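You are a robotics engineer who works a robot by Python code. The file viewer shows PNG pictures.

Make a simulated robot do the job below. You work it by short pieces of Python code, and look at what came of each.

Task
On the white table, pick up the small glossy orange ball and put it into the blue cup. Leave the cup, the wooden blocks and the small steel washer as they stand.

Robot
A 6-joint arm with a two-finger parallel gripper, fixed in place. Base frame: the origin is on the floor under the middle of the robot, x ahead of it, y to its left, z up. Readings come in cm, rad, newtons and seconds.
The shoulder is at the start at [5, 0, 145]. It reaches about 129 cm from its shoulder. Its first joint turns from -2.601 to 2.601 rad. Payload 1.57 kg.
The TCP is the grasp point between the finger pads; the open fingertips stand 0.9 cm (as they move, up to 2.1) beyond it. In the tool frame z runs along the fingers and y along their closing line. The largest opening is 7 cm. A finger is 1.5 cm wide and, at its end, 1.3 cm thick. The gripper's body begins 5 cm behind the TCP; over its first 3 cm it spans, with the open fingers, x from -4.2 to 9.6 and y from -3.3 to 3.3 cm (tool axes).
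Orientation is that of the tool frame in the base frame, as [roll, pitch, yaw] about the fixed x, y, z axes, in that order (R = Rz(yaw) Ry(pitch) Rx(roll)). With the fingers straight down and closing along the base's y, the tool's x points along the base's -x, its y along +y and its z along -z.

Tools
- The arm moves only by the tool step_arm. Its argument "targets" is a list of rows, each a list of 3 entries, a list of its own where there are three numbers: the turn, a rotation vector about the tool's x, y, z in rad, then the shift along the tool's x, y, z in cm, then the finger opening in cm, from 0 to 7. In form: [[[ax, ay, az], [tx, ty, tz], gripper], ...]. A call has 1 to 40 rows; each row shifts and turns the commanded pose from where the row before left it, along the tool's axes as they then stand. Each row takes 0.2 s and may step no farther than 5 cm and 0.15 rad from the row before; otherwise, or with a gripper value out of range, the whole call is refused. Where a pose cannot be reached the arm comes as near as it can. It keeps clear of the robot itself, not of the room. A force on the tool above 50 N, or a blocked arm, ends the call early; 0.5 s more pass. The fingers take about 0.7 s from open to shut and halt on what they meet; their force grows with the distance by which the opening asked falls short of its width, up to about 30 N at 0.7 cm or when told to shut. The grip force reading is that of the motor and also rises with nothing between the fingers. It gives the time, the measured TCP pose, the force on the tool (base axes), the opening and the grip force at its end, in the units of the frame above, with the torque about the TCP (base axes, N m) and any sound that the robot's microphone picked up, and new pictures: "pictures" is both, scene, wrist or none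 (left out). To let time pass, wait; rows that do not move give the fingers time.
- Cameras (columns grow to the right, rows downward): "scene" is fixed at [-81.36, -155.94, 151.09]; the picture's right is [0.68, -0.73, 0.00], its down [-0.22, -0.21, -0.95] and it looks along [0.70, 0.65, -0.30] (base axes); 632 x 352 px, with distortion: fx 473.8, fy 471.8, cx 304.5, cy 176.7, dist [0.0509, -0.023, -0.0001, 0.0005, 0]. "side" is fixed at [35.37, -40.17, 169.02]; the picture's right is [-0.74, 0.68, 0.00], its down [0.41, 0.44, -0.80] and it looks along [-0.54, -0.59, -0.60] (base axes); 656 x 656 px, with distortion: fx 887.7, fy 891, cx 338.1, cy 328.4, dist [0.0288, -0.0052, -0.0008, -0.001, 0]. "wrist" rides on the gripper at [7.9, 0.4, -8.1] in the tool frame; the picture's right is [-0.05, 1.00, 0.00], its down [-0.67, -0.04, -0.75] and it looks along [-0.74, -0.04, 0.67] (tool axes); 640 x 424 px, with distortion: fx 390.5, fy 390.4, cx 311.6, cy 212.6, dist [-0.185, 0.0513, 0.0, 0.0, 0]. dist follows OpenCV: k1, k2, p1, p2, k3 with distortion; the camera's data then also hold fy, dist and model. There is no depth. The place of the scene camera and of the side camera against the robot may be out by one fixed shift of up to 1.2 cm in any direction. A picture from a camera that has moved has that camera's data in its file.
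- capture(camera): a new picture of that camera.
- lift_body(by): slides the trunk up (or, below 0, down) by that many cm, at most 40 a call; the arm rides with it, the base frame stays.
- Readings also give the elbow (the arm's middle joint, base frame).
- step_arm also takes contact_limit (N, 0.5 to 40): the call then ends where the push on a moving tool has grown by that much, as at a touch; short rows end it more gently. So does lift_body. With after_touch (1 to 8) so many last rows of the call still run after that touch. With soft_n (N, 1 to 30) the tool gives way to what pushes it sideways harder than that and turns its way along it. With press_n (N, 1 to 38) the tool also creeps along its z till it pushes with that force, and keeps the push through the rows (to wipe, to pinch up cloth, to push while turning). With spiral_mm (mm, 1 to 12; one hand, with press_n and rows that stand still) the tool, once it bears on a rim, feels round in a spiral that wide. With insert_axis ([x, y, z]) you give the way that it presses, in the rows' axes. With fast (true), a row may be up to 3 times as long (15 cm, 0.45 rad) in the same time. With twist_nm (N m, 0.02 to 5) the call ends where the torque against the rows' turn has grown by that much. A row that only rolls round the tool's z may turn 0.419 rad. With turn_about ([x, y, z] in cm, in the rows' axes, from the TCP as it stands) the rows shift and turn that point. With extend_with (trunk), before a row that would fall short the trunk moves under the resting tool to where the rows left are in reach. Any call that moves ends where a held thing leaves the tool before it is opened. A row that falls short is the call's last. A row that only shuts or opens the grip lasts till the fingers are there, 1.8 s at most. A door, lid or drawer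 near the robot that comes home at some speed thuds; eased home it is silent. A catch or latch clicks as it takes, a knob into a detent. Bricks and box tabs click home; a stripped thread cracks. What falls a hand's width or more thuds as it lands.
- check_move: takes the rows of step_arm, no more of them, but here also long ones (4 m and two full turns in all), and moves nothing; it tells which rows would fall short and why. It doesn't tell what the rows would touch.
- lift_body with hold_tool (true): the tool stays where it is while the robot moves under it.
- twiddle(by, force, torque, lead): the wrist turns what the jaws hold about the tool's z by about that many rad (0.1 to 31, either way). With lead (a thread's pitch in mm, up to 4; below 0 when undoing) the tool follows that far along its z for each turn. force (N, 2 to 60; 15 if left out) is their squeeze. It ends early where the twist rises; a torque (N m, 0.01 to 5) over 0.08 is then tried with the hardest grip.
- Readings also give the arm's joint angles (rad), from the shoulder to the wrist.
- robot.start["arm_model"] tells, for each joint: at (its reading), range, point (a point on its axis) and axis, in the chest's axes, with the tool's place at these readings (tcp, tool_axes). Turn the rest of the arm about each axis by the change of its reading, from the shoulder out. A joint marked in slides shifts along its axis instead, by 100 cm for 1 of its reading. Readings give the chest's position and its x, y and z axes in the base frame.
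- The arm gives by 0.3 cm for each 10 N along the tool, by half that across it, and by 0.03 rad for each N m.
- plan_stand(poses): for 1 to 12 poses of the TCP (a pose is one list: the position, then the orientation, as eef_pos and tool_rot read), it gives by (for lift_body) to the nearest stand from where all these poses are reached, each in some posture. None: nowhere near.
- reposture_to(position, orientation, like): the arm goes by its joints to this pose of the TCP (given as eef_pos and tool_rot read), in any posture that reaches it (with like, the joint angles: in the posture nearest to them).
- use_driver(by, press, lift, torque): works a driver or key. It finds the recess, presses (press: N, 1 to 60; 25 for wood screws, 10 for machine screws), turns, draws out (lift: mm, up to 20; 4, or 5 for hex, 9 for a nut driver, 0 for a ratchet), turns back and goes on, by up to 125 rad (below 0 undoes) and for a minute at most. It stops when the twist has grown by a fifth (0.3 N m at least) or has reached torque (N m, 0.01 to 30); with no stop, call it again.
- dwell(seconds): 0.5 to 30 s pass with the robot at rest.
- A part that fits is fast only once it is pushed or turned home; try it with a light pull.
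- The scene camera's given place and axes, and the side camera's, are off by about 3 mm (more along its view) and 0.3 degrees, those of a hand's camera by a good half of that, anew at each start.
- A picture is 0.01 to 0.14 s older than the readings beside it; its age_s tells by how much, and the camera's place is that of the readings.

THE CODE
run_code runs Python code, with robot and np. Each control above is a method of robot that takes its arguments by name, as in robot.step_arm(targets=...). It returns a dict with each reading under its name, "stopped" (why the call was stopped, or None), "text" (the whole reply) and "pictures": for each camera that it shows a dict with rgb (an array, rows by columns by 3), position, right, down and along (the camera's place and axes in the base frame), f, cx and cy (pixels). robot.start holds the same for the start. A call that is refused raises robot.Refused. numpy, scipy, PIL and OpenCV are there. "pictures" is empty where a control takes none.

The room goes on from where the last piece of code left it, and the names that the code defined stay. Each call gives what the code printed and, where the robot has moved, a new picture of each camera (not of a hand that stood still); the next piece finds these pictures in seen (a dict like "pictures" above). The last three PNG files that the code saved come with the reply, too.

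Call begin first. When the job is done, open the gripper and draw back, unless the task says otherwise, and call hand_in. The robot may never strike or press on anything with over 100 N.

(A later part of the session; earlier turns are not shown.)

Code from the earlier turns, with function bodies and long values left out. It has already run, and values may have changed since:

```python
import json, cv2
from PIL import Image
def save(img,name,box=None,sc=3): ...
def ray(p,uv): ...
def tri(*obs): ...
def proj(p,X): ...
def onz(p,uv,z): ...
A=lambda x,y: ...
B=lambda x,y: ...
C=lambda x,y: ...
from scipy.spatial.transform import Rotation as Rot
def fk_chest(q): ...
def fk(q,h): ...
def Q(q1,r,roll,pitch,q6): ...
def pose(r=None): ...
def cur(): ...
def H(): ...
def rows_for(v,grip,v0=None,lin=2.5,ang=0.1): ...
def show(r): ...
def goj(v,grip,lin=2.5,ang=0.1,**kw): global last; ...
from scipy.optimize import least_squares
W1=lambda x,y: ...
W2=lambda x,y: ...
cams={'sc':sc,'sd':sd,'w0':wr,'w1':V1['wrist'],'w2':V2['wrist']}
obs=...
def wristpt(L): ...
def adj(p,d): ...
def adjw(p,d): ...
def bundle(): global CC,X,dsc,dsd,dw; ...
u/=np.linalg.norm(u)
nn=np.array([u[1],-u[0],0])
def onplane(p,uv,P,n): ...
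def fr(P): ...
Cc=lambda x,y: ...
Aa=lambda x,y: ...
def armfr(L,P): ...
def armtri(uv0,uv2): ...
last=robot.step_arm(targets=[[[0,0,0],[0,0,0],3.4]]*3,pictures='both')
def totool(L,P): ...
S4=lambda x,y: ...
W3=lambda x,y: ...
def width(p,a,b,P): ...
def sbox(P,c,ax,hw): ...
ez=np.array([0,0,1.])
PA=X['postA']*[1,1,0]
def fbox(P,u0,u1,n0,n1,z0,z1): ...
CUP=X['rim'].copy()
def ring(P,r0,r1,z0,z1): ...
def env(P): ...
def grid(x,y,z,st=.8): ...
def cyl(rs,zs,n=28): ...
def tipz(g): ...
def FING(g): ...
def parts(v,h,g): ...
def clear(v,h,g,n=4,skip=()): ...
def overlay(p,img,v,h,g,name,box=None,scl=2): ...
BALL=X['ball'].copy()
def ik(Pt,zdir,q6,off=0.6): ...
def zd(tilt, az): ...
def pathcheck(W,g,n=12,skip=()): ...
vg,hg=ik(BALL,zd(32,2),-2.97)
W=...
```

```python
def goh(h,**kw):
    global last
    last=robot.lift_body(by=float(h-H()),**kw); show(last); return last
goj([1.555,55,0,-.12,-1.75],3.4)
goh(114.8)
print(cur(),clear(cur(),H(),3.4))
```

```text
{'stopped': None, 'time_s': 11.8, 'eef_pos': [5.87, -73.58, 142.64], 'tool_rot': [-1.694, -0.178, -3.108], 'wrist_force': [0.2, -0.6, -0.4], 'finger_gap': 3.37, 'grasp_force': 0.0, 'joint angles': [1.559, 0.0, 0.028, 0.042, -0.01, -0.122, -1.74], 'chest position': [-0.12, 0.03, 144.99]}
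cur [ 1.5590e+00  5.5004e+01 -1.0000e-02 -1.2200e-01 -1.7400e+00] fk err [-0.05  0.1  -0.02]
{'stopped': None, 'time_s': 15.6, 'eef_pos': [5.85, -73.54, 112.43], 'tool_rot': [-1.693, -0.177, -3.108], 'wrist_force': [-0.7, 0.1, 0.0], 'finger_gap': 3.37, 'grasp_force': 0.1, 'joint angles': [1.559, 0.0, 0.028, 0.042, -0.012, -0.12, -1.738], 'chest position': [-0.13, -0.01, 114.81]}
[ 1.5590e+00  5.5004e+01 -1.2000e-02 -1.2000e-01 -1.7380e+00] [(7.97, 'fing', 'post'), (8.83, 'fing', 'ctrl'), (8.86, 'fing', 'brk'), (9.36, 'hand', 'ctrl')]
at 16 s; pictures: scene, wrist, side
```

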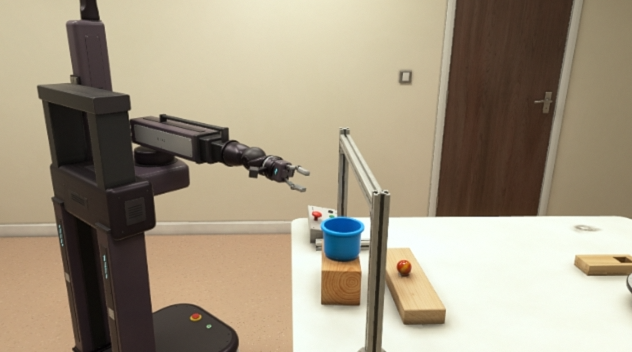

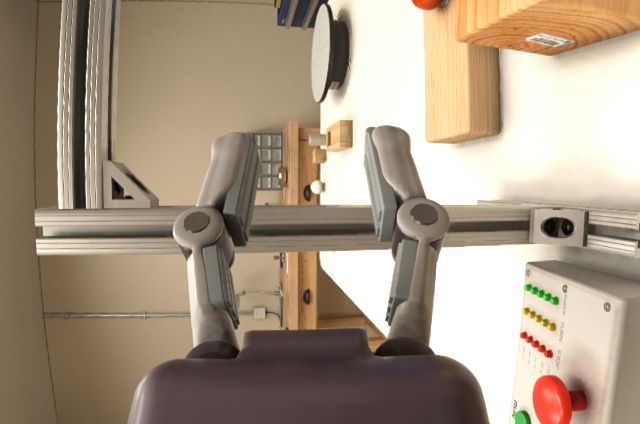

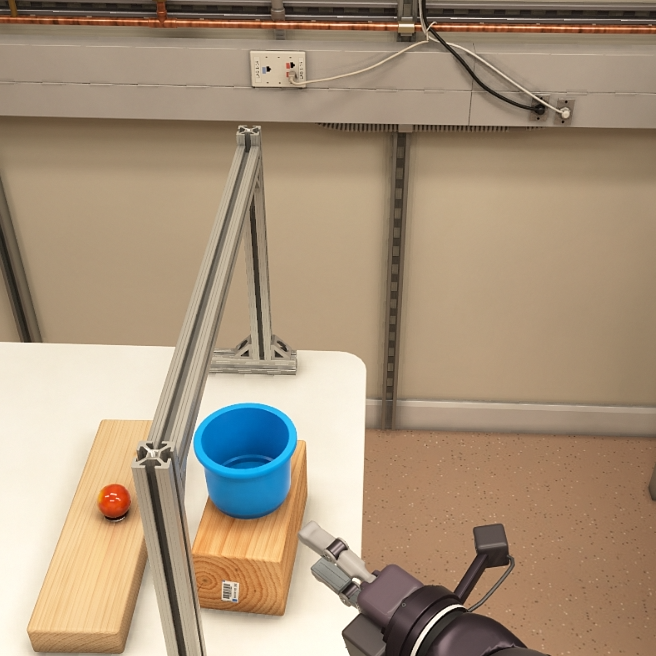

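```python
V4=dict(seen);L4=last
def envoverlay(p,img,name,scl=2):
    im=cv2.resize(img,None,fx=scl,fy=scl,interpolation=cv2.INTER_CUBIC)
    F=lambda a,b,c:PA+a*u+b*nn+c*ez
    pts=[]
    for a in(-1.3,1.3):
        for b in(-1.3,1.3): pts+=[F(a,b,z) for z in np.arange(92,126.1,.5)]
    for b in(-1.3,1.3):
        for z in(121.8,124.6): pts+=[F(a,b,z) for a in np.arange(-50,-1,.5)]
        pts+=[F(-1.3-2.6*t,b,119.3+2.5*t) for t in np.linspace(0,1,8)]
    for a in np.arange(0,6.28,.15): pts+=[CUP+[5.1*np.cos(a),5.1*np.sin(a),0]]
    pts+=[BALL]
    pts=np.array(pts);D=pts-p['position'];pts=pts[(D@p['along'])/np.linalg.norm(D,axis=1)>.65]
    for x,y in (proj(p,pts)+.5)*scl:
        if 0<=x<im.shape[1] and 0<=y<im.shape[0]: cv2.circle(im,(int(x),int(y)),2,(0,255,0),-1)
    Image.fromarray(im).save(name)
envoverlay(adjw(V4['wrist'],dw),V4['wrist']['rgb'],'a.png')
goj([1.555,68,0,-.12,-1.75],3.4,lin=1.0,contact_limit=5)
print(clear(cur(),H(),3.4))
```

```text
{'stopped': None, 'time_s': 21.2, 'eef_pos': [6.45, -86.52, 112.43], 'tool_rot': [-1.699, -0.177, -3.101], 'wrist_force': [-0.9, 0.4, -0.3], 'finger_gap': 3.37, 'grasp_force': 0.0, 'joint angles': [1.555, 0.0, 0.094, 0.106, 0.026, -0.124, -1.775], 'chest position': [-0.12, -0.02, 114.81]}
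cur [ 1.5550e+00  6.8004e+01  2.6000e-02 -1.2400e-01 -1.7750e+00] fk err [-0.05  0.05 -0.02]
[(3.11, 'hand', 'post'), (3.53, 'fing', 'cup'), (4.39, 'hand', 'brk'), (5.87, 'fing', 'bar')]
at 21 s; pictures: scene, wrist, side, a.png
```

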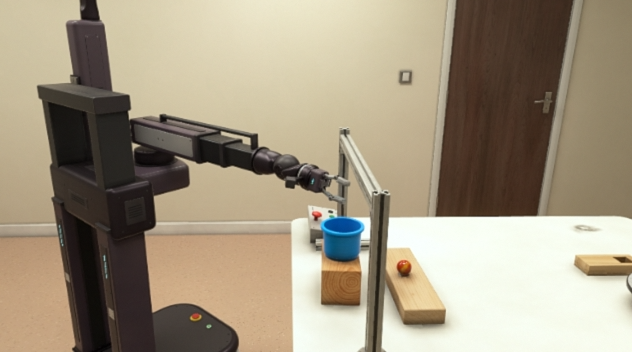

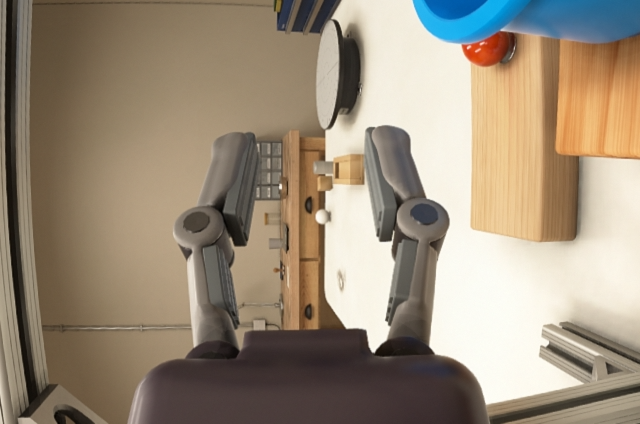

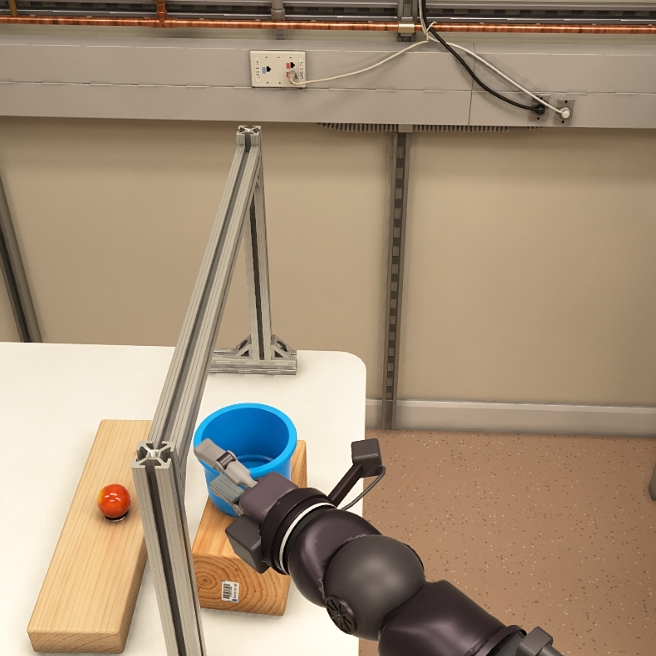

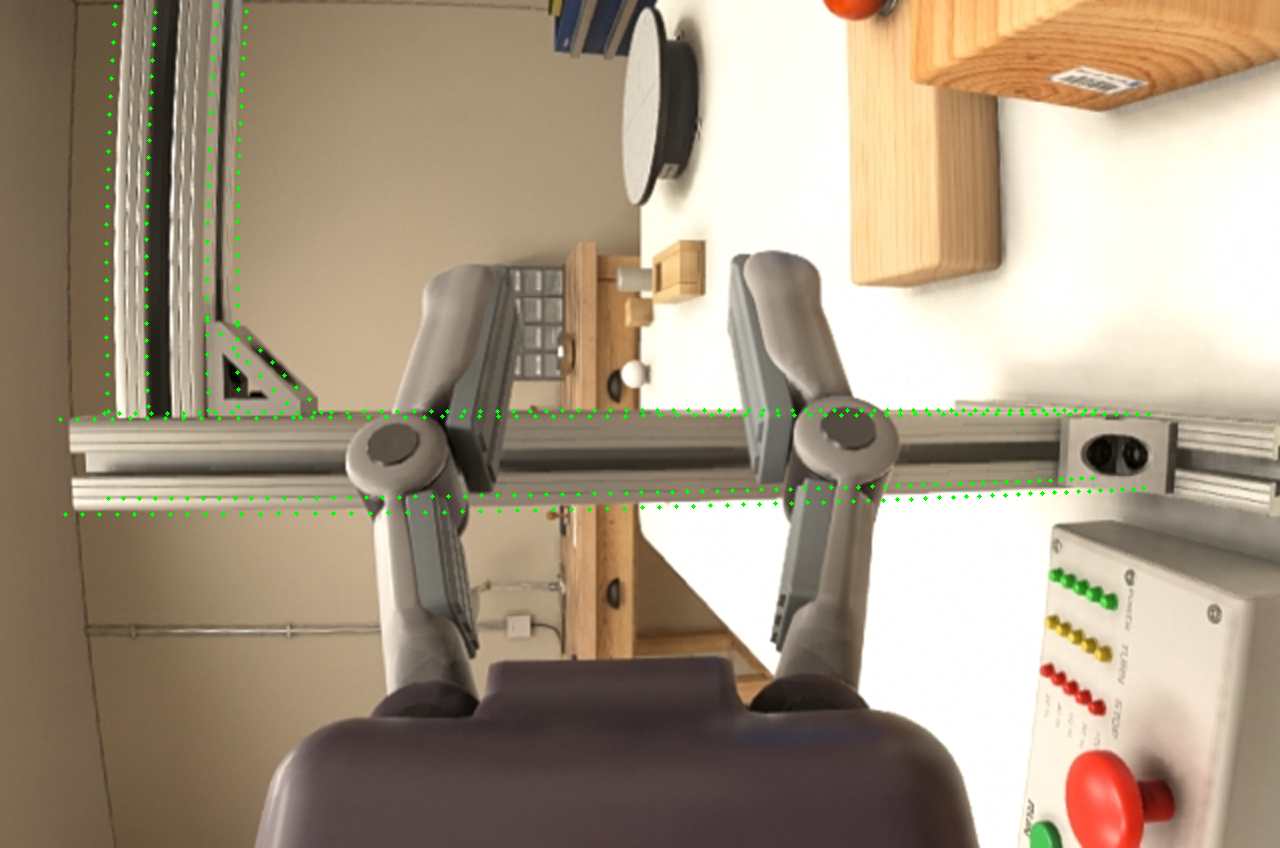

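```python
V5=dict(seen);L5=last
goj([1.555,80,0,-.12,-1.75],3.4,lin=1.0,contact_limit=4)
if not last['stopped']:
    goj([1.555,91,0,-.12,-1.75],3.4,lin=1.0,contact_limit=4)
print(clear(cur(),H(),3.4))
p=robot.capture(camera='scene')['pictures']['scene']
save(p['rgb'],'a.png',(240,110,480,320),5)
```

```text
{'stopped': None, 'time_s': 26.8, 'eef_pos': [6.42, -98.59, 112.38], 'tool_rot': [-1.697, -0.177, -3.101], 'wrist_force': [-0.5, -0.8, 0.6], 'finger_gap': 3.37, 'grasp_force': 0.1, 'joint angles': [1.557, 0.0, 0.154, 0.168, 0.04, -0.124, -1.791], 'chest position': [-0.13, -0.02, 114.81]}
cur [ 1.5570e+00  8.0204e+01  4.0000e-02 -1.2400e-01 -1.7910e+00] fk err [ 0.01 -0.08  0.03]
{'stopped': None, 'time_s': 31.5, 'eef_pos': [6.79, -109.26, 112.69], 'tool_rot': [-1.689, -0.176, -3.108], 'wrist_force': [0.3, 0.6, -1.4], 'finger_gap': 3.37, 'grasp_force': 0.1, 'joint angles': [1.553, 0.0, 0.208, 0.22, -0.059, -0.117, -1.688], 'chest position': [-0.12, -0.03, 114.81]}
cur [ 1.5530e+00  9.0804e+01 -5.9000e-02 -1.1700e-01 -1.6880e+00] fk err [-0.   -0.02 -0.15]
[(2.84, 'boom', 'brk'), (3.24, 'wrist', 'bar'), (3.33, 'boom', 'post'), (3.76, 'boom', 'bar')]
at 32 s; pictures: scene, wrist, side, a.png
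```

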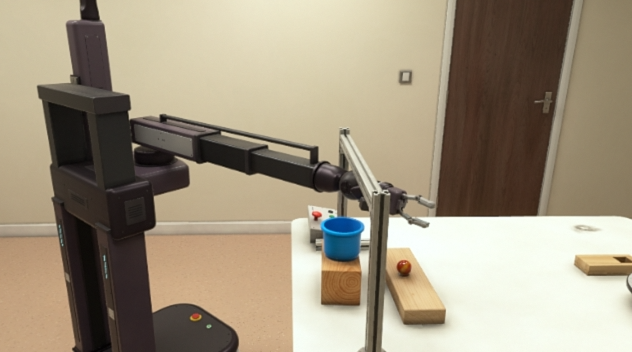

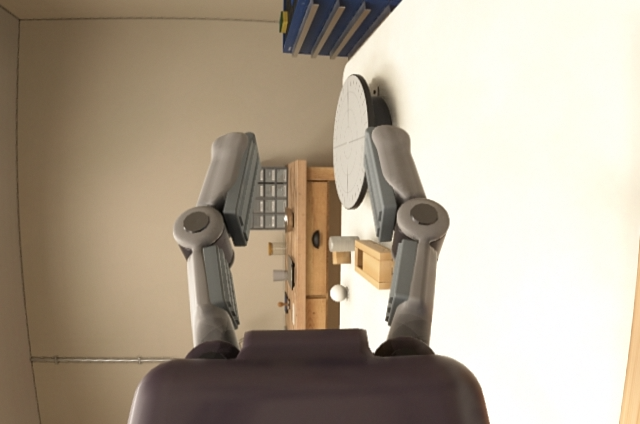

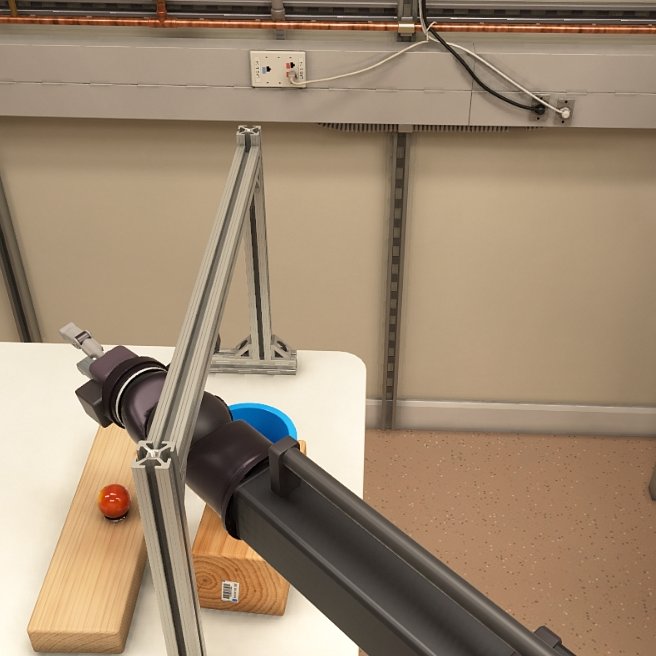

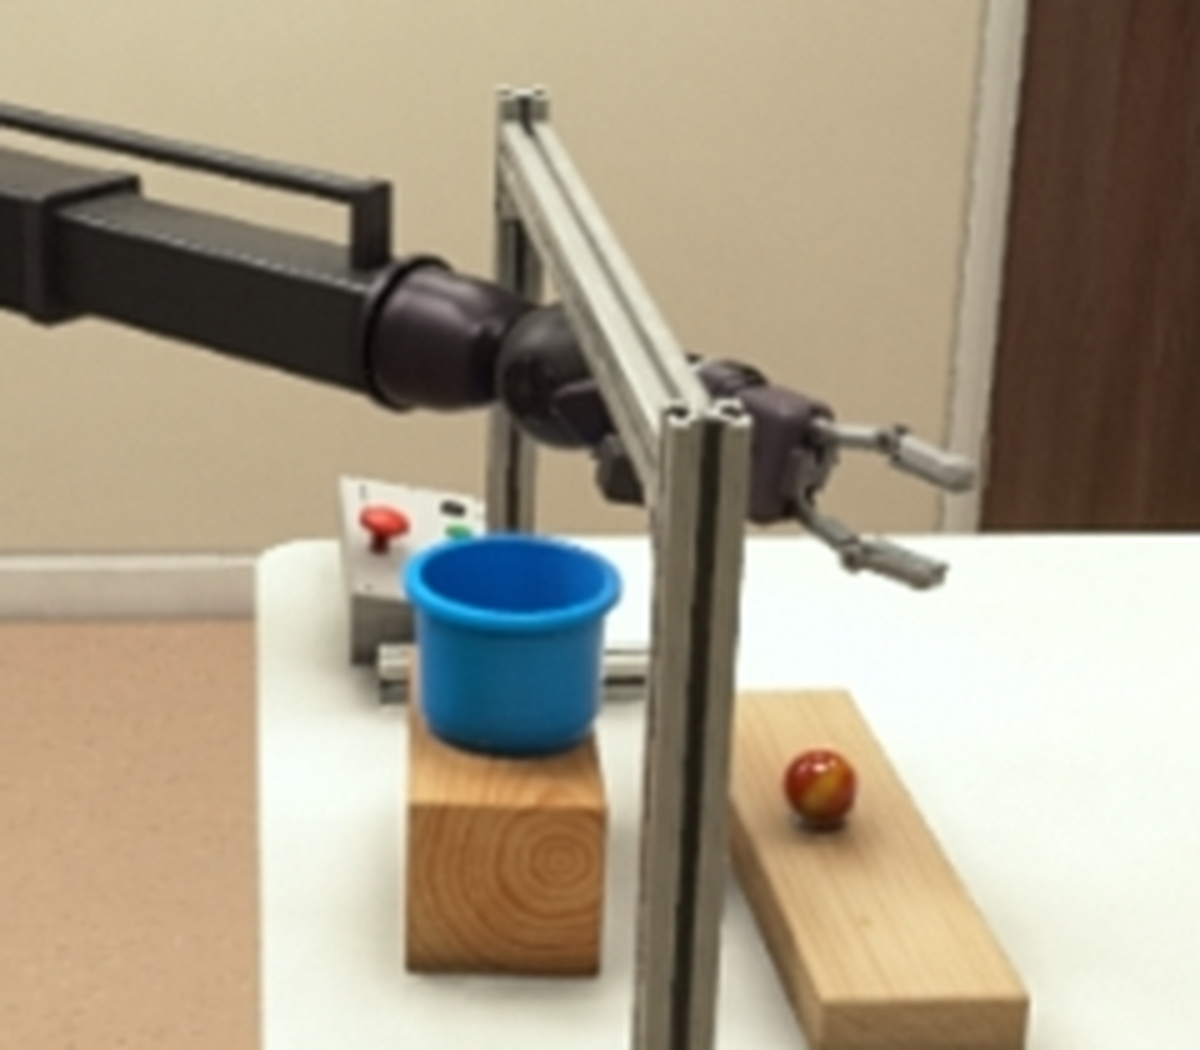

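```python
hist=[([1.969,78.604,0,-1.571,-1.969],[1.8,62,0,-1.571,-0.3]),([1.801,62.204,.002,-1.566,-.298],[1.58,62,0,-1.571,0]),
([1.574,61.604,-.003,-1.574,.002],[1.555,55,0,-.12,-1.75]),([1.559,55.004,-.012,-.12,-1.738],[1.555,68,0,-.12,-1.75]),
([1.555,68.004,.026,-.124,-1.775],[1.555,80,0,-.12,-1.75]),([1.557,80.204,.04,-.124,-1.791],[1.555,91,0,-.12,-1.75])]
Tc=fk(Q(*hist[0][0]),H())
for a,b in hist:
    Tc=Tc@np.linalg.inv(fk(Q(*a),H()))@fk(Q(*b),H()); print(Tc[:3,3].round(2),Rot.from_matrix(Tc[:3,:3]).as_euler('xyz').round(3))
print(last['eef_pos'],last['tool_rot'])
```

```text
[ -9.11 -60.38  96.1 ] [-3.141 -0.     1.642]
[  4.5  -61.68  96.08] [-3.141 -0.005  1.565]
[  5.87 -73.64 112.44] [-1.695 -0.176 -3.105]
[  6.45 -86.63 112.41] [-1.695 -0.176 -3.099]
[  6.59 -98.63 112.5 ] [-1.691 -0.177 -3.103]
[   6.85 -109.44  112.64] [-1.687 -0.176 -3.107]
[6.79, -109.26, 112.69] [-1.689, -0.176, -3.108]
at 32 s; pictures: none, as the robot has not moved
```

```python
vc=np.array([1.555,91,0,-.12,-1.75])
def mkrows(v,grip,lin,ang):
    v=np.array(v,float)
    for n in range(1,400):
        Ts=[Tc]+[fk(Q(*(vc+(v-vc)*k/n)),H()) for k in range(1,n+1)]
        rows=[];ok=True
        for i,(a,b) in enumerate(zip(Ts,Ts[1:])):
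            D=np.linalg.inv(a)@b; rv=Rot.from_matrix(D[:3,:3]).as_rotvec()
            if np.linalg.norm(rv)>ang+(.03 if i==0 else 0) or np.linalg.norm(D[:3,3])>lin+(.7 if i==0 else 0): ok=False;break
            rows.append([rv.tolist(),D[:3,3].tolist(),grip])
        if ok: return rows,Ts[-1]
def go(v,grip,lin=1.0,ang=0.06,**kw):
    global last,Tc,vc
    rows,Te=mkrows(v,grip,lin,ang)
    for i in range(0,len(rows),40):
        last=robot.step_arm(targets=rows[i:i+40],**kw)
        if last['stopped']:
            print(last['text']); Tc=pose(); vc=cur(); return False
    Tc=Te; vc=np.array(v,float)
    print('pos',last['eef_pos'],'err',(np.array(last['eef_pos'])-Tc[:3,3]).round(2),'cur',cur().round(3).tolist(),'h',H(),'F',last['wrist_force'],'gap',last['finger_gap'],last['grasp_force'])
    if 'short' in last['text'] or 'sound' in last['text']: print(last['text'])
    return True
def goh(h,**kw):
    global last,Tc,vc
    h0=H(); last=robot.lift_body(by=float(h-h0),**kw); Tc=Tc.copy(); Tc[2,3]+=H()-h0
    print('pos',last['eef_pos'],'err',(np.array(last['eef_pos'])-Tc[:3,3]).round(2),'h',H(),'F',last['wrist_force'],'gap',last['finger_gap'],last['stopped'])
    if last['stopped']: print(last['text'])
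    return not last['stopped']
ok=go([1.55,92.5,0,-.35,-1.9],3.4,contact_limit=4) and go([1.542,92.5,0,-.6,-2.95],3.4,contact_limit=4)
print(clear(cur(),H(),3.4))
```

```text
pos [7.0, -109.81, 108.41] err [-0.26  0.16  0.08] cur [1.553, 92.504, 0.012, -0.353, -1.911] h 114.81 F [0.4, -0.2, -0.3] gap 3.37 0.1
pos [7.98, -107.81, 104.15] err [-0.1   0.02 -0.06] cur [1.543, 92.504, 0.002, -0.602, -2.951] h 114.81 F [-0.1, 0.1, 0.2] gap 3.37 0.1
[(2.02, 'boom', 'brk'), (2.4, 'hand', 'cup'), (3.08, 'boom', 'post'), (3.45, 'boom', 'bar')]
at 38 s; pictures: scene, wrist, side
```

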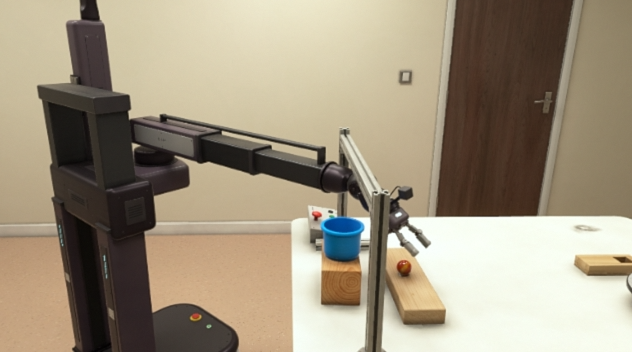

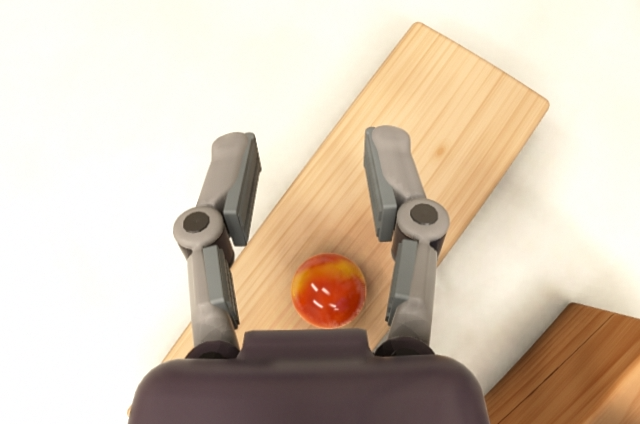

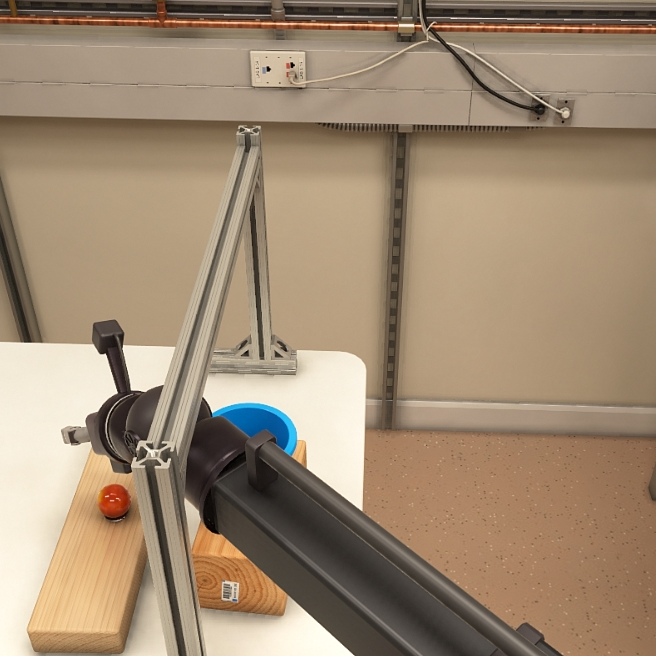

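```python
V6=dict(seen);L6=last
def findball(p,guess,show=None):
    img=p['rgb'].astype(float); g=proj(p,guess)[0]; rad=1.72*p['f']/((guess-p['position'])@p['along'])
    sat=(img[...,0]-img[...,2])/(img[...,0]+1)
    from scipy.ndimage import map_coordinates,gaussian_filter
    sat=gaussian_filter(sat,.7); pts=[]
    for a in np.arange(0,6.28,.1):
        rr=np.arange(.7*rad,1.3*rad,.25); xs=g[0]+rr*np.cos(a); ys=g[1]+rr*np.sin(a)
        pr=map_coordinates(sat,[ys,xs],order=1); d=np.gradient(pr); i=d.argmin(); pts.append((xs[i],ys[i]))
    D=np.array([ray(p,q)[1] for q in pts]); o=np.array(p['position'])
    def f(x):
        c=x-o; L=np.linalg.norm(c); return (np.arccos(D@c/L)-np.arcsin(1.72/L))*p['f']
    r=least_squares(f,guess,loss='cauchy',f_scale=.5)
    if show:
        im=cv2.resize(p['rgb'],None,fx=3,fy=3,interpolation=cv2.INTER_CUBIC)
        for x,y in (np.array(pts)+.5)*3: cv2.circle(im,(int(x),int(y)),2,(0,255,0),-1)
        Image.fromarray(im).crop((int(g[0]*3-400),int(g[1]*3-400),int(g[0]*3+400),int(g[1]*3+300))).save(show)
    return r.x,proj(p,r.x)[0],np.median(np.abs(r.fun))
w6=adjw(V6['wrist'],dw)
b,uv,e=findball(w6,BALL,'a.png');print(b,uv,e,proj(w6,BALL))
cams['w6']=V6['wrist'];obs['ball']['w6']=tuple(uv);obs['brd1']['w6']=(551,101)
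bundle();SC,SD=CC['sc'],CC['sd'];BALL=X['ball'].copy()
vg,hg=ik(BALL,zd(32,2),-2.97,off=0.6);print(vg,hg,clear(vg,hg,6,5))
ok=goh(114) and go([1.534,93,0,-.75,-2.97],6.5,contact_limit=4)
print(clear(cur(),H(),6.5),totool(last,BALL))
```

```text
[   9.06683223 -104.31591174   96.75470576] [327.52528426 289.71674536] 0.3142952477581511 [[328.19156988 290.1537885 ]]
cost 159.28134931934383 [ 0.095  0.132  0.035 -0.002 -0.007 -0.    -0.035 -0.094 -0.127  0.001
  0.    -0.004 -0.01  -0.017  0.179 -0.002  0.001 -0.001  0.241  0.128
 -0.391]
ball [   9.09 -104.34   96.67] {'sc': [0.9, 0.4], 'sd': [-1.1, 0.8], 'w2': [0.4, 0.3], 'w1': [0.5, 0.3], 'w6': [0.5, 0.2]}
rim [ -0.91 -93.11 106.91] {'sc': [-0.1, 0.5], 'sd': [0.7, 1.1], 'w2': [-0.0, 0.7], 'w1': [0.2, 0.0]}
blk_near_top [  2.47 -84.2   99.62] {'sd': [0.1, -0.6], 'w0': [-0.3, 0.3], 'w1': [-0.1, -0.9], 'w2': [0.1, 0.1]}
blk_near_bot [  2.51 -84.22  91.32] {'sd': [-1.2, -0.7], 'w0': [0.6, -0.0], 'w1': [-0.4, -0.4], 'w2': [0.2, 0.3]}
blk_left_top [ -9.86 -94.79  99.71] {'sc': [0.1, -0.1], 'sd': [-0.4, 1.3], 'w1': [-0.1, 0.4], 'w2': [-0.3, -0.2]}
blk_left_bot [ -9.87 -94.89  91.36] {'sc': [0.1, -0.3], 'w0': [0.2, -0.5], 'w1': [-0.0, -0.1], 'w2': [0.3, 0.4]}
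blk_far_top [  -4.28 -101.33   99.87] {'sc': [-0.1, 0.1], 'w0': [-0.0, 0.1]}
blk_right_top [  8.11 -90.63  99.69] {'sd': [-0.0, -0.2], 'w2': [0.0, -0.1]}
postA [ 15.66 -79.97 125.87] {'sc': [0.5, -0.3], 'sd': [0.3, 0.6], 'w1': [-0.0, 0.1], 'w2': [-0.1, 0.0]}
postB [ -20.82 -116.13  125.97] {'sc': [0.1, -0.0], 'sd': [0.2, 0.1]}
brd1 [  -1.78 -111.22   98.48] {'sc': [-39.2, -20.6], 'sd': [59.1, -10.0], 'w2': [-26.6, -1.6], 'w6': [-0.6, -0.2]}
brd2 [ 22.8  -97.5   94.69] {'sc': [0.1, -0.0], 'sd': [0.1, 0.0]}
[ 1.53088776e+00  9.42253712e+01 -2.92359748e-03 -1.01232908e+00
 -2.97000000e+00] 113.05875214448159 [(0.75, 'fing', 'board'), (1.82, 'boom', 'bar'), (1.83, 'hand', 'cup'), (2.42, 'boom', 'post'), (2.6, 'boom', 'brk')]
pos [7.93, -107.73, 103.41] err [-0.15  0.1   0.14] h 113.87 F [0.1, -0.7, -0.3] gap 3.37 None
pos [8.86, -106.58, 101.23] err [-0.04 -0.02  0.14] cur [1.536, 93.004, 0.002, -0.752, -2.965] h 113.87 F [-0.3, 0.4, -0.4] gap 6.5 0.1
[(1.96, 'hand', 'cup'), (2.4, 'boom', 'brk'), (2.74, 'boom', 'bar'), (2.84, 'boom', 'post')] [-4.83  0.55  1.48]
at 41 s; pictures: scene, wrist, side, a.png
```

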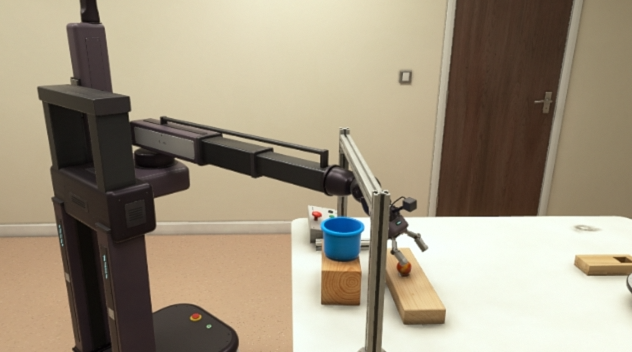

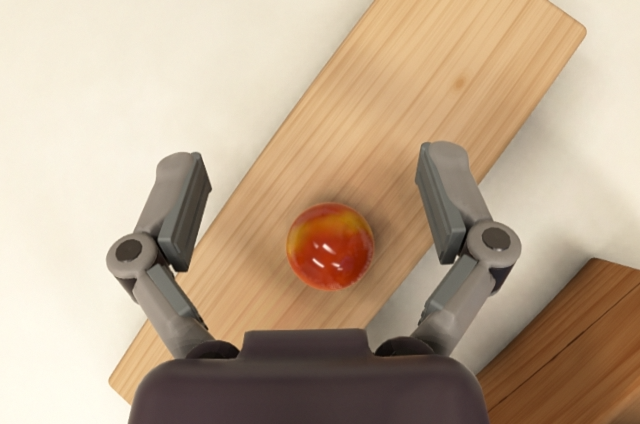

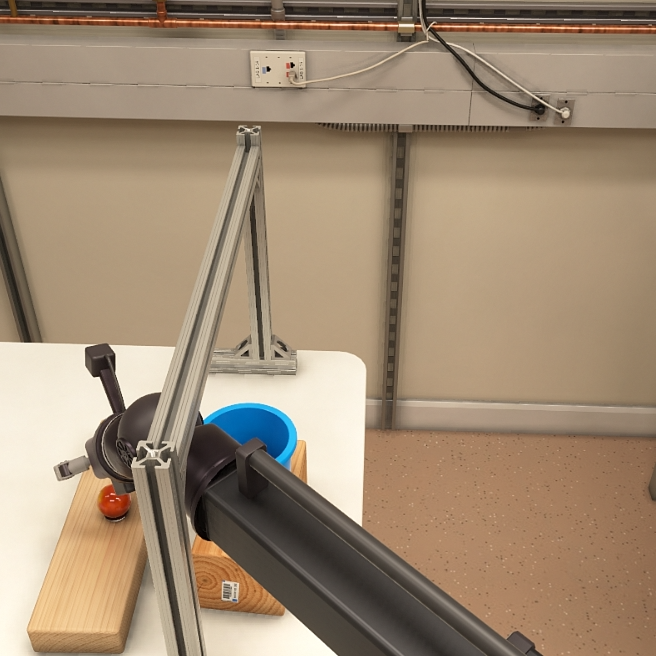

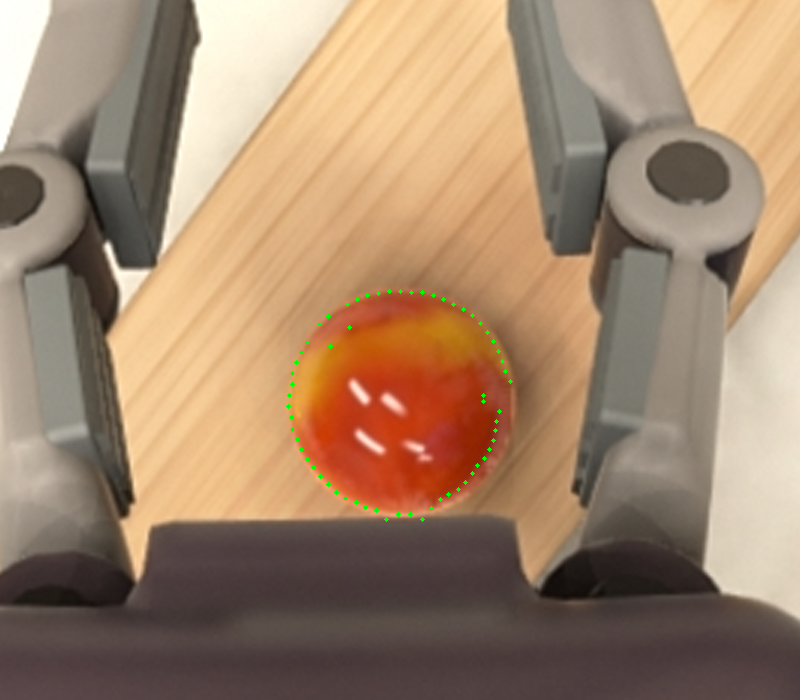

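```python
V7=dict(seen);L7=last
obs['brd1']['w6']=(417,21); obs['ball']['w6']=(328.4,290)
cams['w7']=V7['wrist']; obs['ball']['w7']=(330,246)
bundle();SC,SD=CC['sc'],CC['sd'];BALL=X['ball'].copy()
vg,hg=ik(BALL,zd(32,2),-2.97,off=0.6);print(vg,hg)
pathcheck([(vc,H()),(vg+[0,-.3,0,.06,0],H()),(vg+[0,-.3,0,.06,0],hg),(vg,hg)],6.5)
go(vg+[0,-.3,0,.06,0],6.5,lin=.6,ang=.03,contact_limit=3)
print(totool(last,BALL))
```

```text
cost 6.363707973860377 [ 0.088  0.041  0.026 -0.002 -0.008  0.    -0.057 -0.047 -0.121  0.002
 -0.001 -0.002  0.024  0.018  0.047 -0.002  0.    -0.001  0.114 -0.026
 -0.425]
ball [   9.04 -104.25   96.75] {'sc': [-0.0, -0.2], 'sd': [0.1, 0.2], 'w2': [-0.1, -0.0], 'w1': [0.1, 0.0], 'w6': [-0.2, 0.3], 'w7': [0.2, -0.3]}
rim [ -0.88 -93.19 106.92] {'sc': [-0.1, 0.3], 'sd': [0.6, 0.6], 'w2': [0.2, 0.6], 'w1': [-0.0, -0.1]}
blk_near_top [  2.51 -84.21  99.65] {'sd': [0.3, -0.6], 'w0': [-0.3, 0.4], 'w1': [-0.2, -0.9], 'w2': [0.2, 0.0]}
blk_near_bot [  2.54 -84.23  91.33] {'sd': [-1.0, -0.6], 'w0': [0.5, 0.0], 'w1': [-0.6, -0.4], 'w2': [0.3, 0.3]}
blk_left_top [ -9.87 -94.9   99.67] {'sc': [0.1, -0.2], 'sd': [-0.2, 0.8], 'w1': [-0.2, 0.4], 'w2': [-0.1, -0.3]}
blk_left_bot [ -9.86 -94.96  91.32] {'sc': [0.0, -0.4], 'w0': [0.1, -0.5], 'w1': [-0.1, -0.2], 'w2': [0.5, 0.4]}
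blk_far_top [  -4.23 -101.43   99.83] {'sc': [-0.0, 0.0], 'w0': [-0.0, 0.0]}
blk_right_top [  8.15 -90.65  99.73] {'sd': [-0.0, -0.4], 'w2': [0.1, -0.1]}
postA [ 15.7  -79.93 125.98] {'sc': [0.2, -0.7], 'sd': [0.1, 0.4], 'w1': [-0.1, -0.0], 'w2': [-0.0, -0.0]}
postB [ -20.71 -116.19  125.89] {'sc': [0.1, -0.0], 'sd': [0.2, 0.1]}
brd1 [   2.53 -118.39   94.65] {'sc': [0.1, 0.1], 'sd': [0.3, -0.0], 'w2': [-0.1, 0.3], 'w6': [-0.0, 0.1]}
brd2 [ 22.83 -97.56  94.64] {'sc': [-0.1, 0.0], 'sd': [-0.1, -0.1]}
[ 1.53134984e+00  9.41389213e+01 -2.63487163e-03 -1.01232786e+00
 -2.97000000e+00] 113.13655549310356
[ 1.5310e+00  9.3839e+01 -3.0000e-03 -9.5200e-01 -2.9700e+00] 113.9 [(1.87, 1.0, ('boom', 'bar')), (2.03, 1.0, ('hand', 'cup')), (2.27, 1.0, ('fing', 'board')), (2.31, 1.0, ('boom', 'brk'))]
[ 1.5310e+00  9.3839e+01 -3.0000e-03 -9.5200e-01 -2.9700e+00] 113.1 [(1.53, 1.0, ('fing', 'board')), (1.83, 1.0, ('hand', 'cup')), (1.87, 0.0, ('boom', 'bar')), (2.31, 0.0, ('boom', 'brk'))]
[ 1.5310e+00  9.4139e+01 -3.0000e-03 -1.0120e+00 -2.9700e+00] 113.1 [(0.97, 1.0, ('fing', 'board')), (1.79, 0.83, ('hand', 'cup')), (1.86, 1.0, ('boom', 'bar')), (2.46, 0.0, ('boom', 'post'))]
pos [9.07, -104.54, 98.81] err [0.01 0.02 0.2 ] cur [1.532, 93.704, 0.0, -0.953, -2.971] h 113.87 F [0.4, -0.5, 0.6] gap 6.5 0.2
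[-1.4   0.26  1.52]
at 42 s; pictures: scene, wrist, side
```

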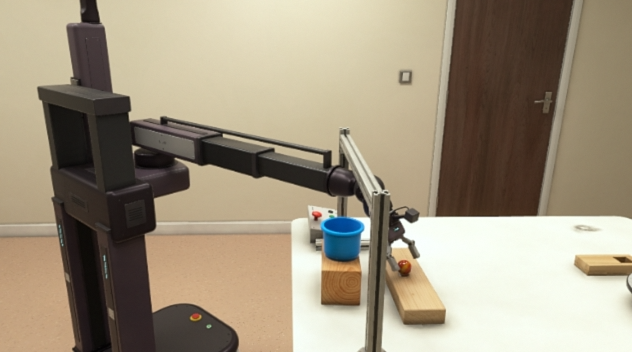

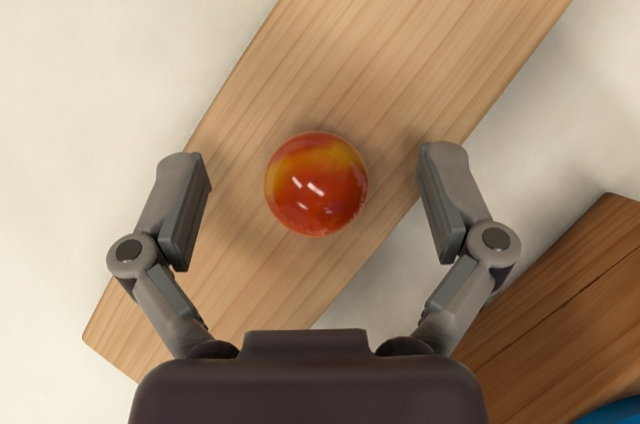

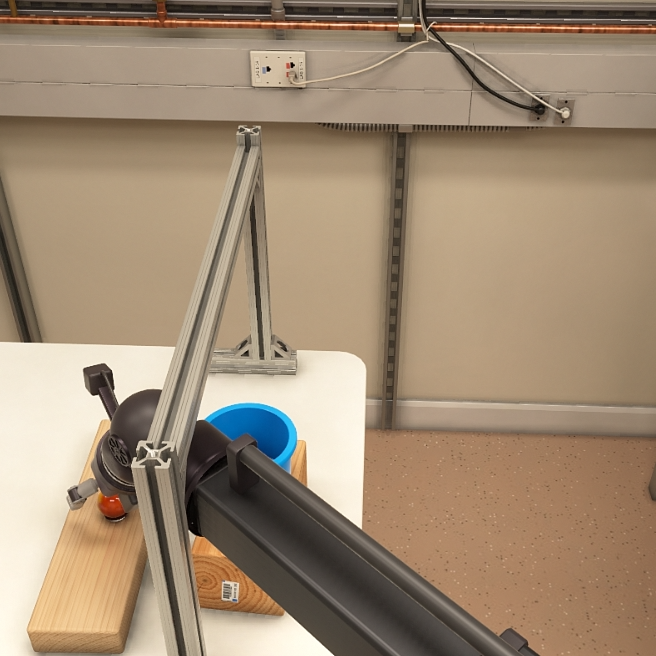

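```python
V8=dict(seen);L8=last
print(proj(adjw(V8['wrist'],dw),BALL))
goh(hg-0.1,contact_limit=3)
go(vg,6.5,lin=.4,ang=.02,contact_limit=3)
print(totool(last,BALL),clear(cur(),H(),3.4))
p=robot.capture(camera='wrist')['pictures']['wrist'];w=adjw(p,dw)
im=cv2.resize(p['rgb'],None,fx=2,fy=2,interpolation=cv2.INTER_CUBIC);T=pose()
for P,c in((BALL,(0,255,0)),(T[:3,3]+.6*T[:3,2],(0,0,255))):
    x,y=(proj(w,P)[0]+.5)*2;cv2.circle(im,(int(x),int(y)),4,c,-1)
Image.fromarray(im).save('a.png')
save(robot.capture(camera='scene')['pictures']['scene']['rgb'],'b.png',(320,170,460,310),7)
```

```text
[[314.97036914 183.88866239]]
pos [8.98, -104.37, 97.92] err [-0.08  0.19  0.02] h 113.16 F [-0.1, 0.6, -0.3] gap 6.5 None
pos [8.8, -103.93, 97.29] err [-0.23  0.01  0.01] cur [1.534, 94.104, 0.0, -1.012, -2.971] h 113.19 F [0.1, 0.7, 1.0] gap 6.5 0.1
[-0.04 -0.23  0.64] [(0.44, 'fing', 'board'), (1.59, 'hand', 'cup'), (1.99, 'boom', 'bar'), (2.68, 'boom', 'post')]
at 44 s; pictures: scene, wrist, side, a.png, b.png
```

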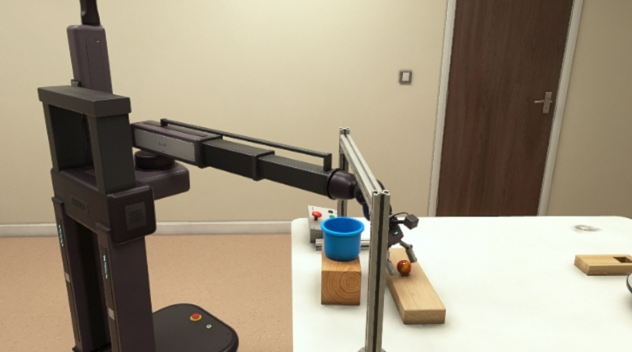

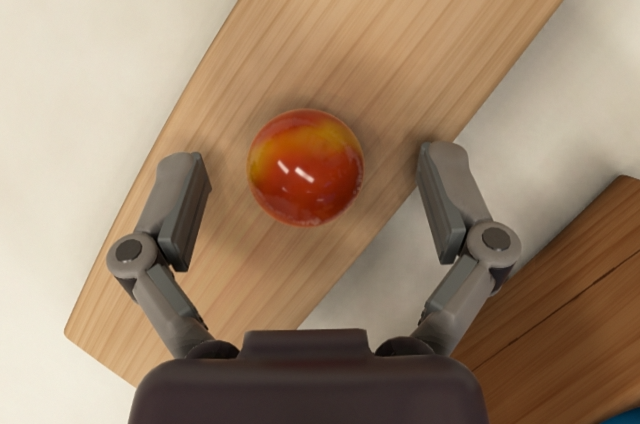

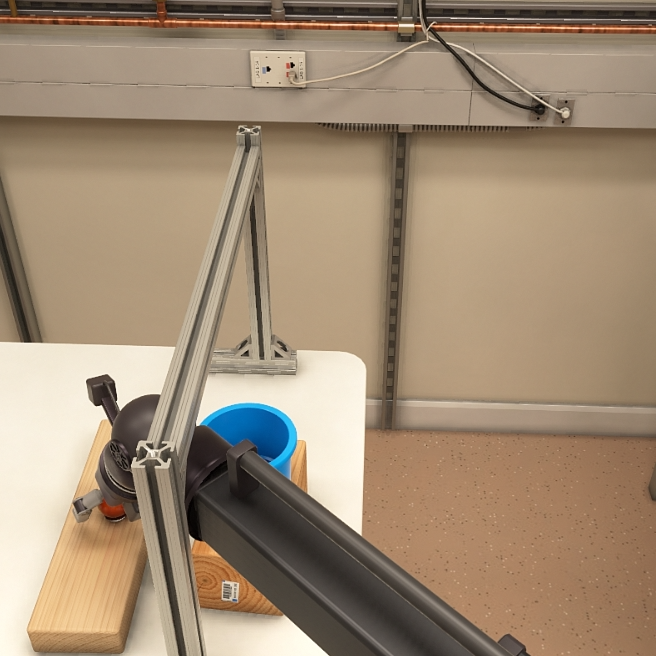

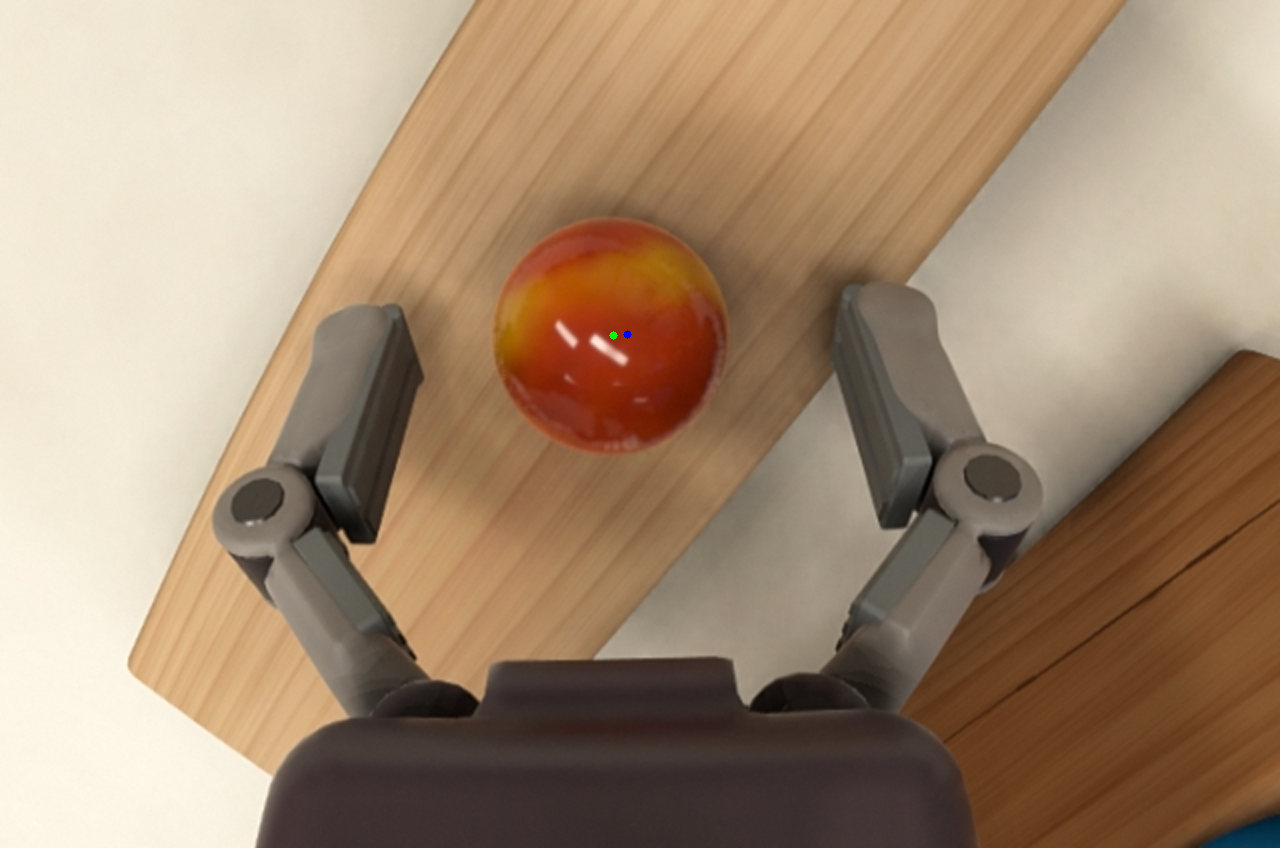

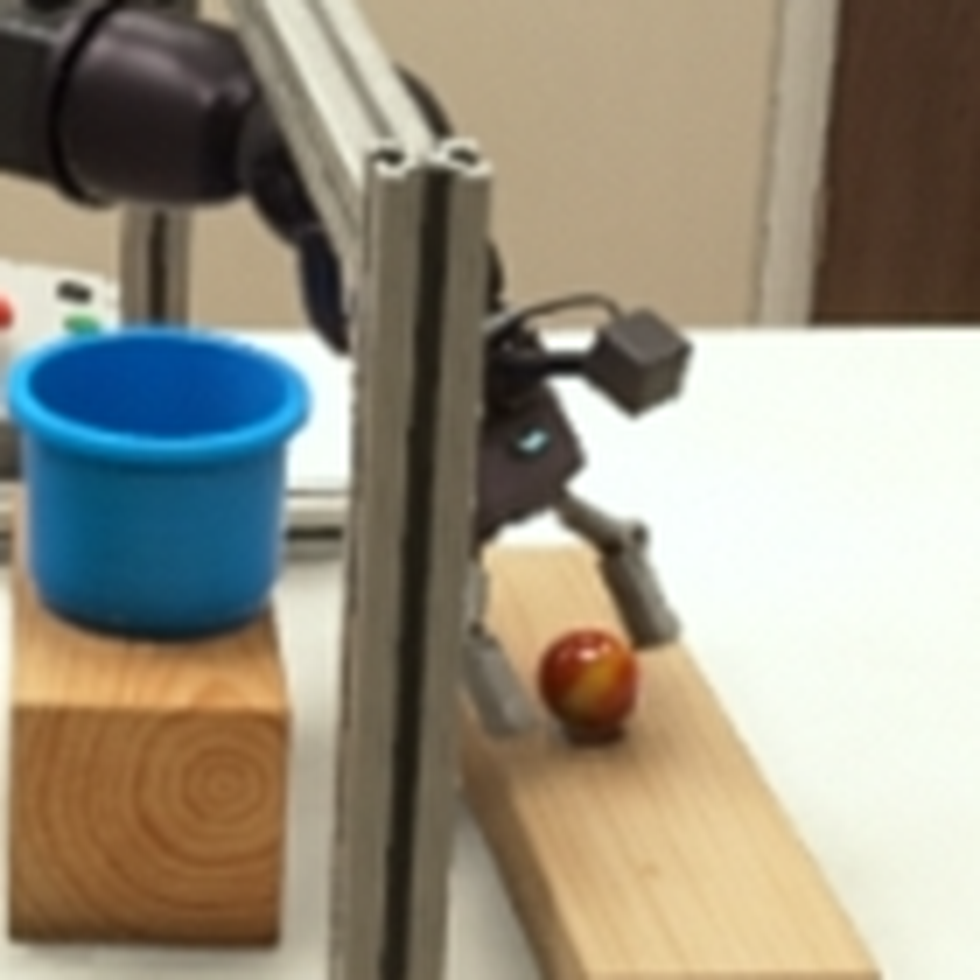

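```python
go(vg+[-.0024,0,0,0,0],6.5,lin=.4,ang=.02)
last=robot.step_arm(targets=[[[0,0,0],[0,0,0],g] for g in(5.8,5.0,4.3,4.3)]);show(last)
print(totool(last,BALL))
```

```text
pos [9.18, -103.78, 97.36] err [-0.1   0.15  0.05] cur [1.531, 94.104, -0.003, -1.014, -2.969] h 113.18 F [-0.5, -0.8, 0.8] gap 6.5 0.0
{'stopped': None, 'time_s': 46.4, 'eef_pos': [9.18, -103.73, 97.34], 'tool_rot': [-3.038, -0.544, -1.731], 'wrist_force': [0.0, -0.3, 0.6], 'finger_gap': 4.3, 'grasp_force': 0.0, 'joint angles': [1.531, 0.0, 0.225, 0.236, -0.003, -1.018, -2.969], 'chest position': [0.09, 0.02, 113.18]}
[0.16 0.13 0.78]
at 46 s; pictures: scene, wrist, side
```

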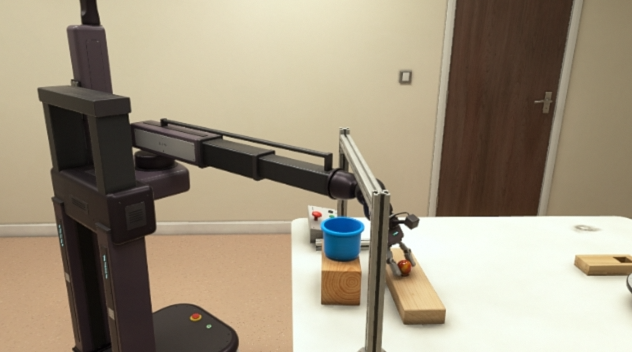

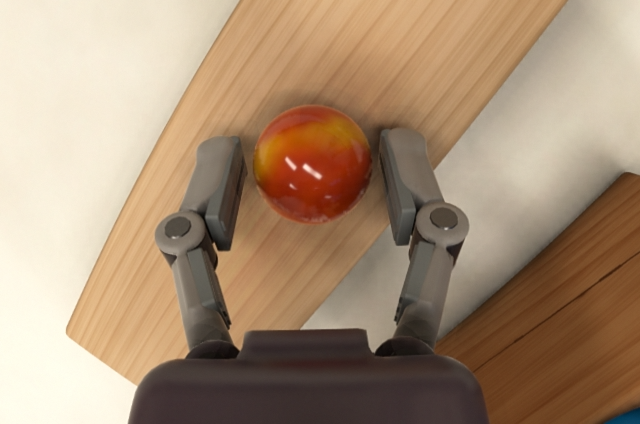

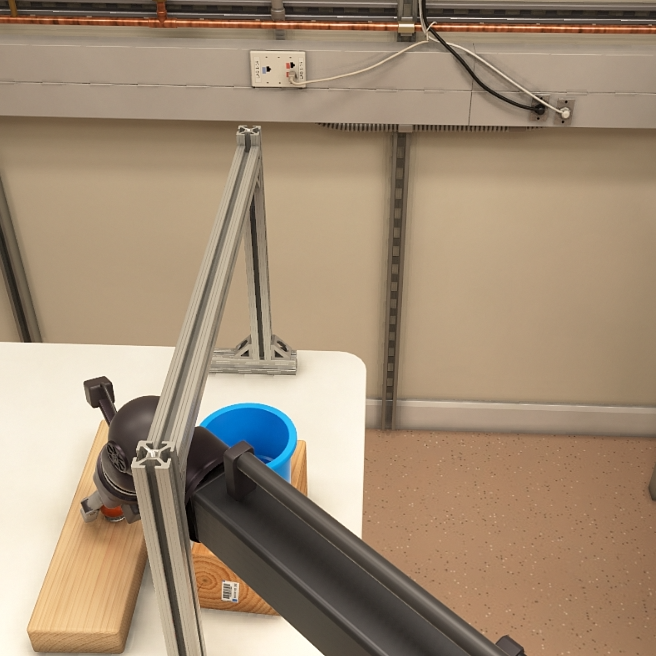

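```python
go(vc+[0.0005,.15,0,0,0],4.3,lin=.4,ang=.02); print(totool(last,BALL))
last=robot.step_arm(targets=[[[0,0,0],[0,0,0],g] for g in(3.8,3.4,2.9,2.9,2.9)]);print(last['text'])
G=2.9
goh(114.0)
print(last['finger_gap'],last['grasp_force'])
```

```text
pos [9.12, -103.98, 97.24] err [-0.12  0.1  -0.06] cur [1.531, 94.204, -0.002, -1.018, -2.969] h 113.18 F [0.3, 0.8, -0.3] gap 4.3 0.0
[-0.01  0.09  0.56]
time_s: 49.2
eef_pos: [9.11, -103.94, 97.23]
tool_rot: [-3.036, -0.542, -1.731]
wrist_force: [0.9, -0.3, 0.7]
mean force: [0.1, 0.04, 0.5]
torque: [-0.02, -0.01, -0.04]
finger_gap: 3.55
grasp_force: 17.7
joint angles: [1.531, 0.0, 0.225, 0.237, -0.002, -1.019, -2.969]
elbow: [8.16, -84.49, 113.42]
joints allow a turn about the tool's z of: [5.934, 0.0]
trunk travel left (down, up): [-62.6, 34.4]
chest position: [0.09, 0.03, 113.18]
chest axes: [[1.0, 0.0, 0.0002], [0.0, 1.0, 0.0], [-0.0002, 0.0, 1.0]]
pos [9.01, -103.88, 98.1] err [-0.23  0.2   0.01] h 113.97 F [0.5, -0.7, -0.5] gap 3.55 None
3.55 18.5
at 50 s; pictures: scene, wrist, side
```

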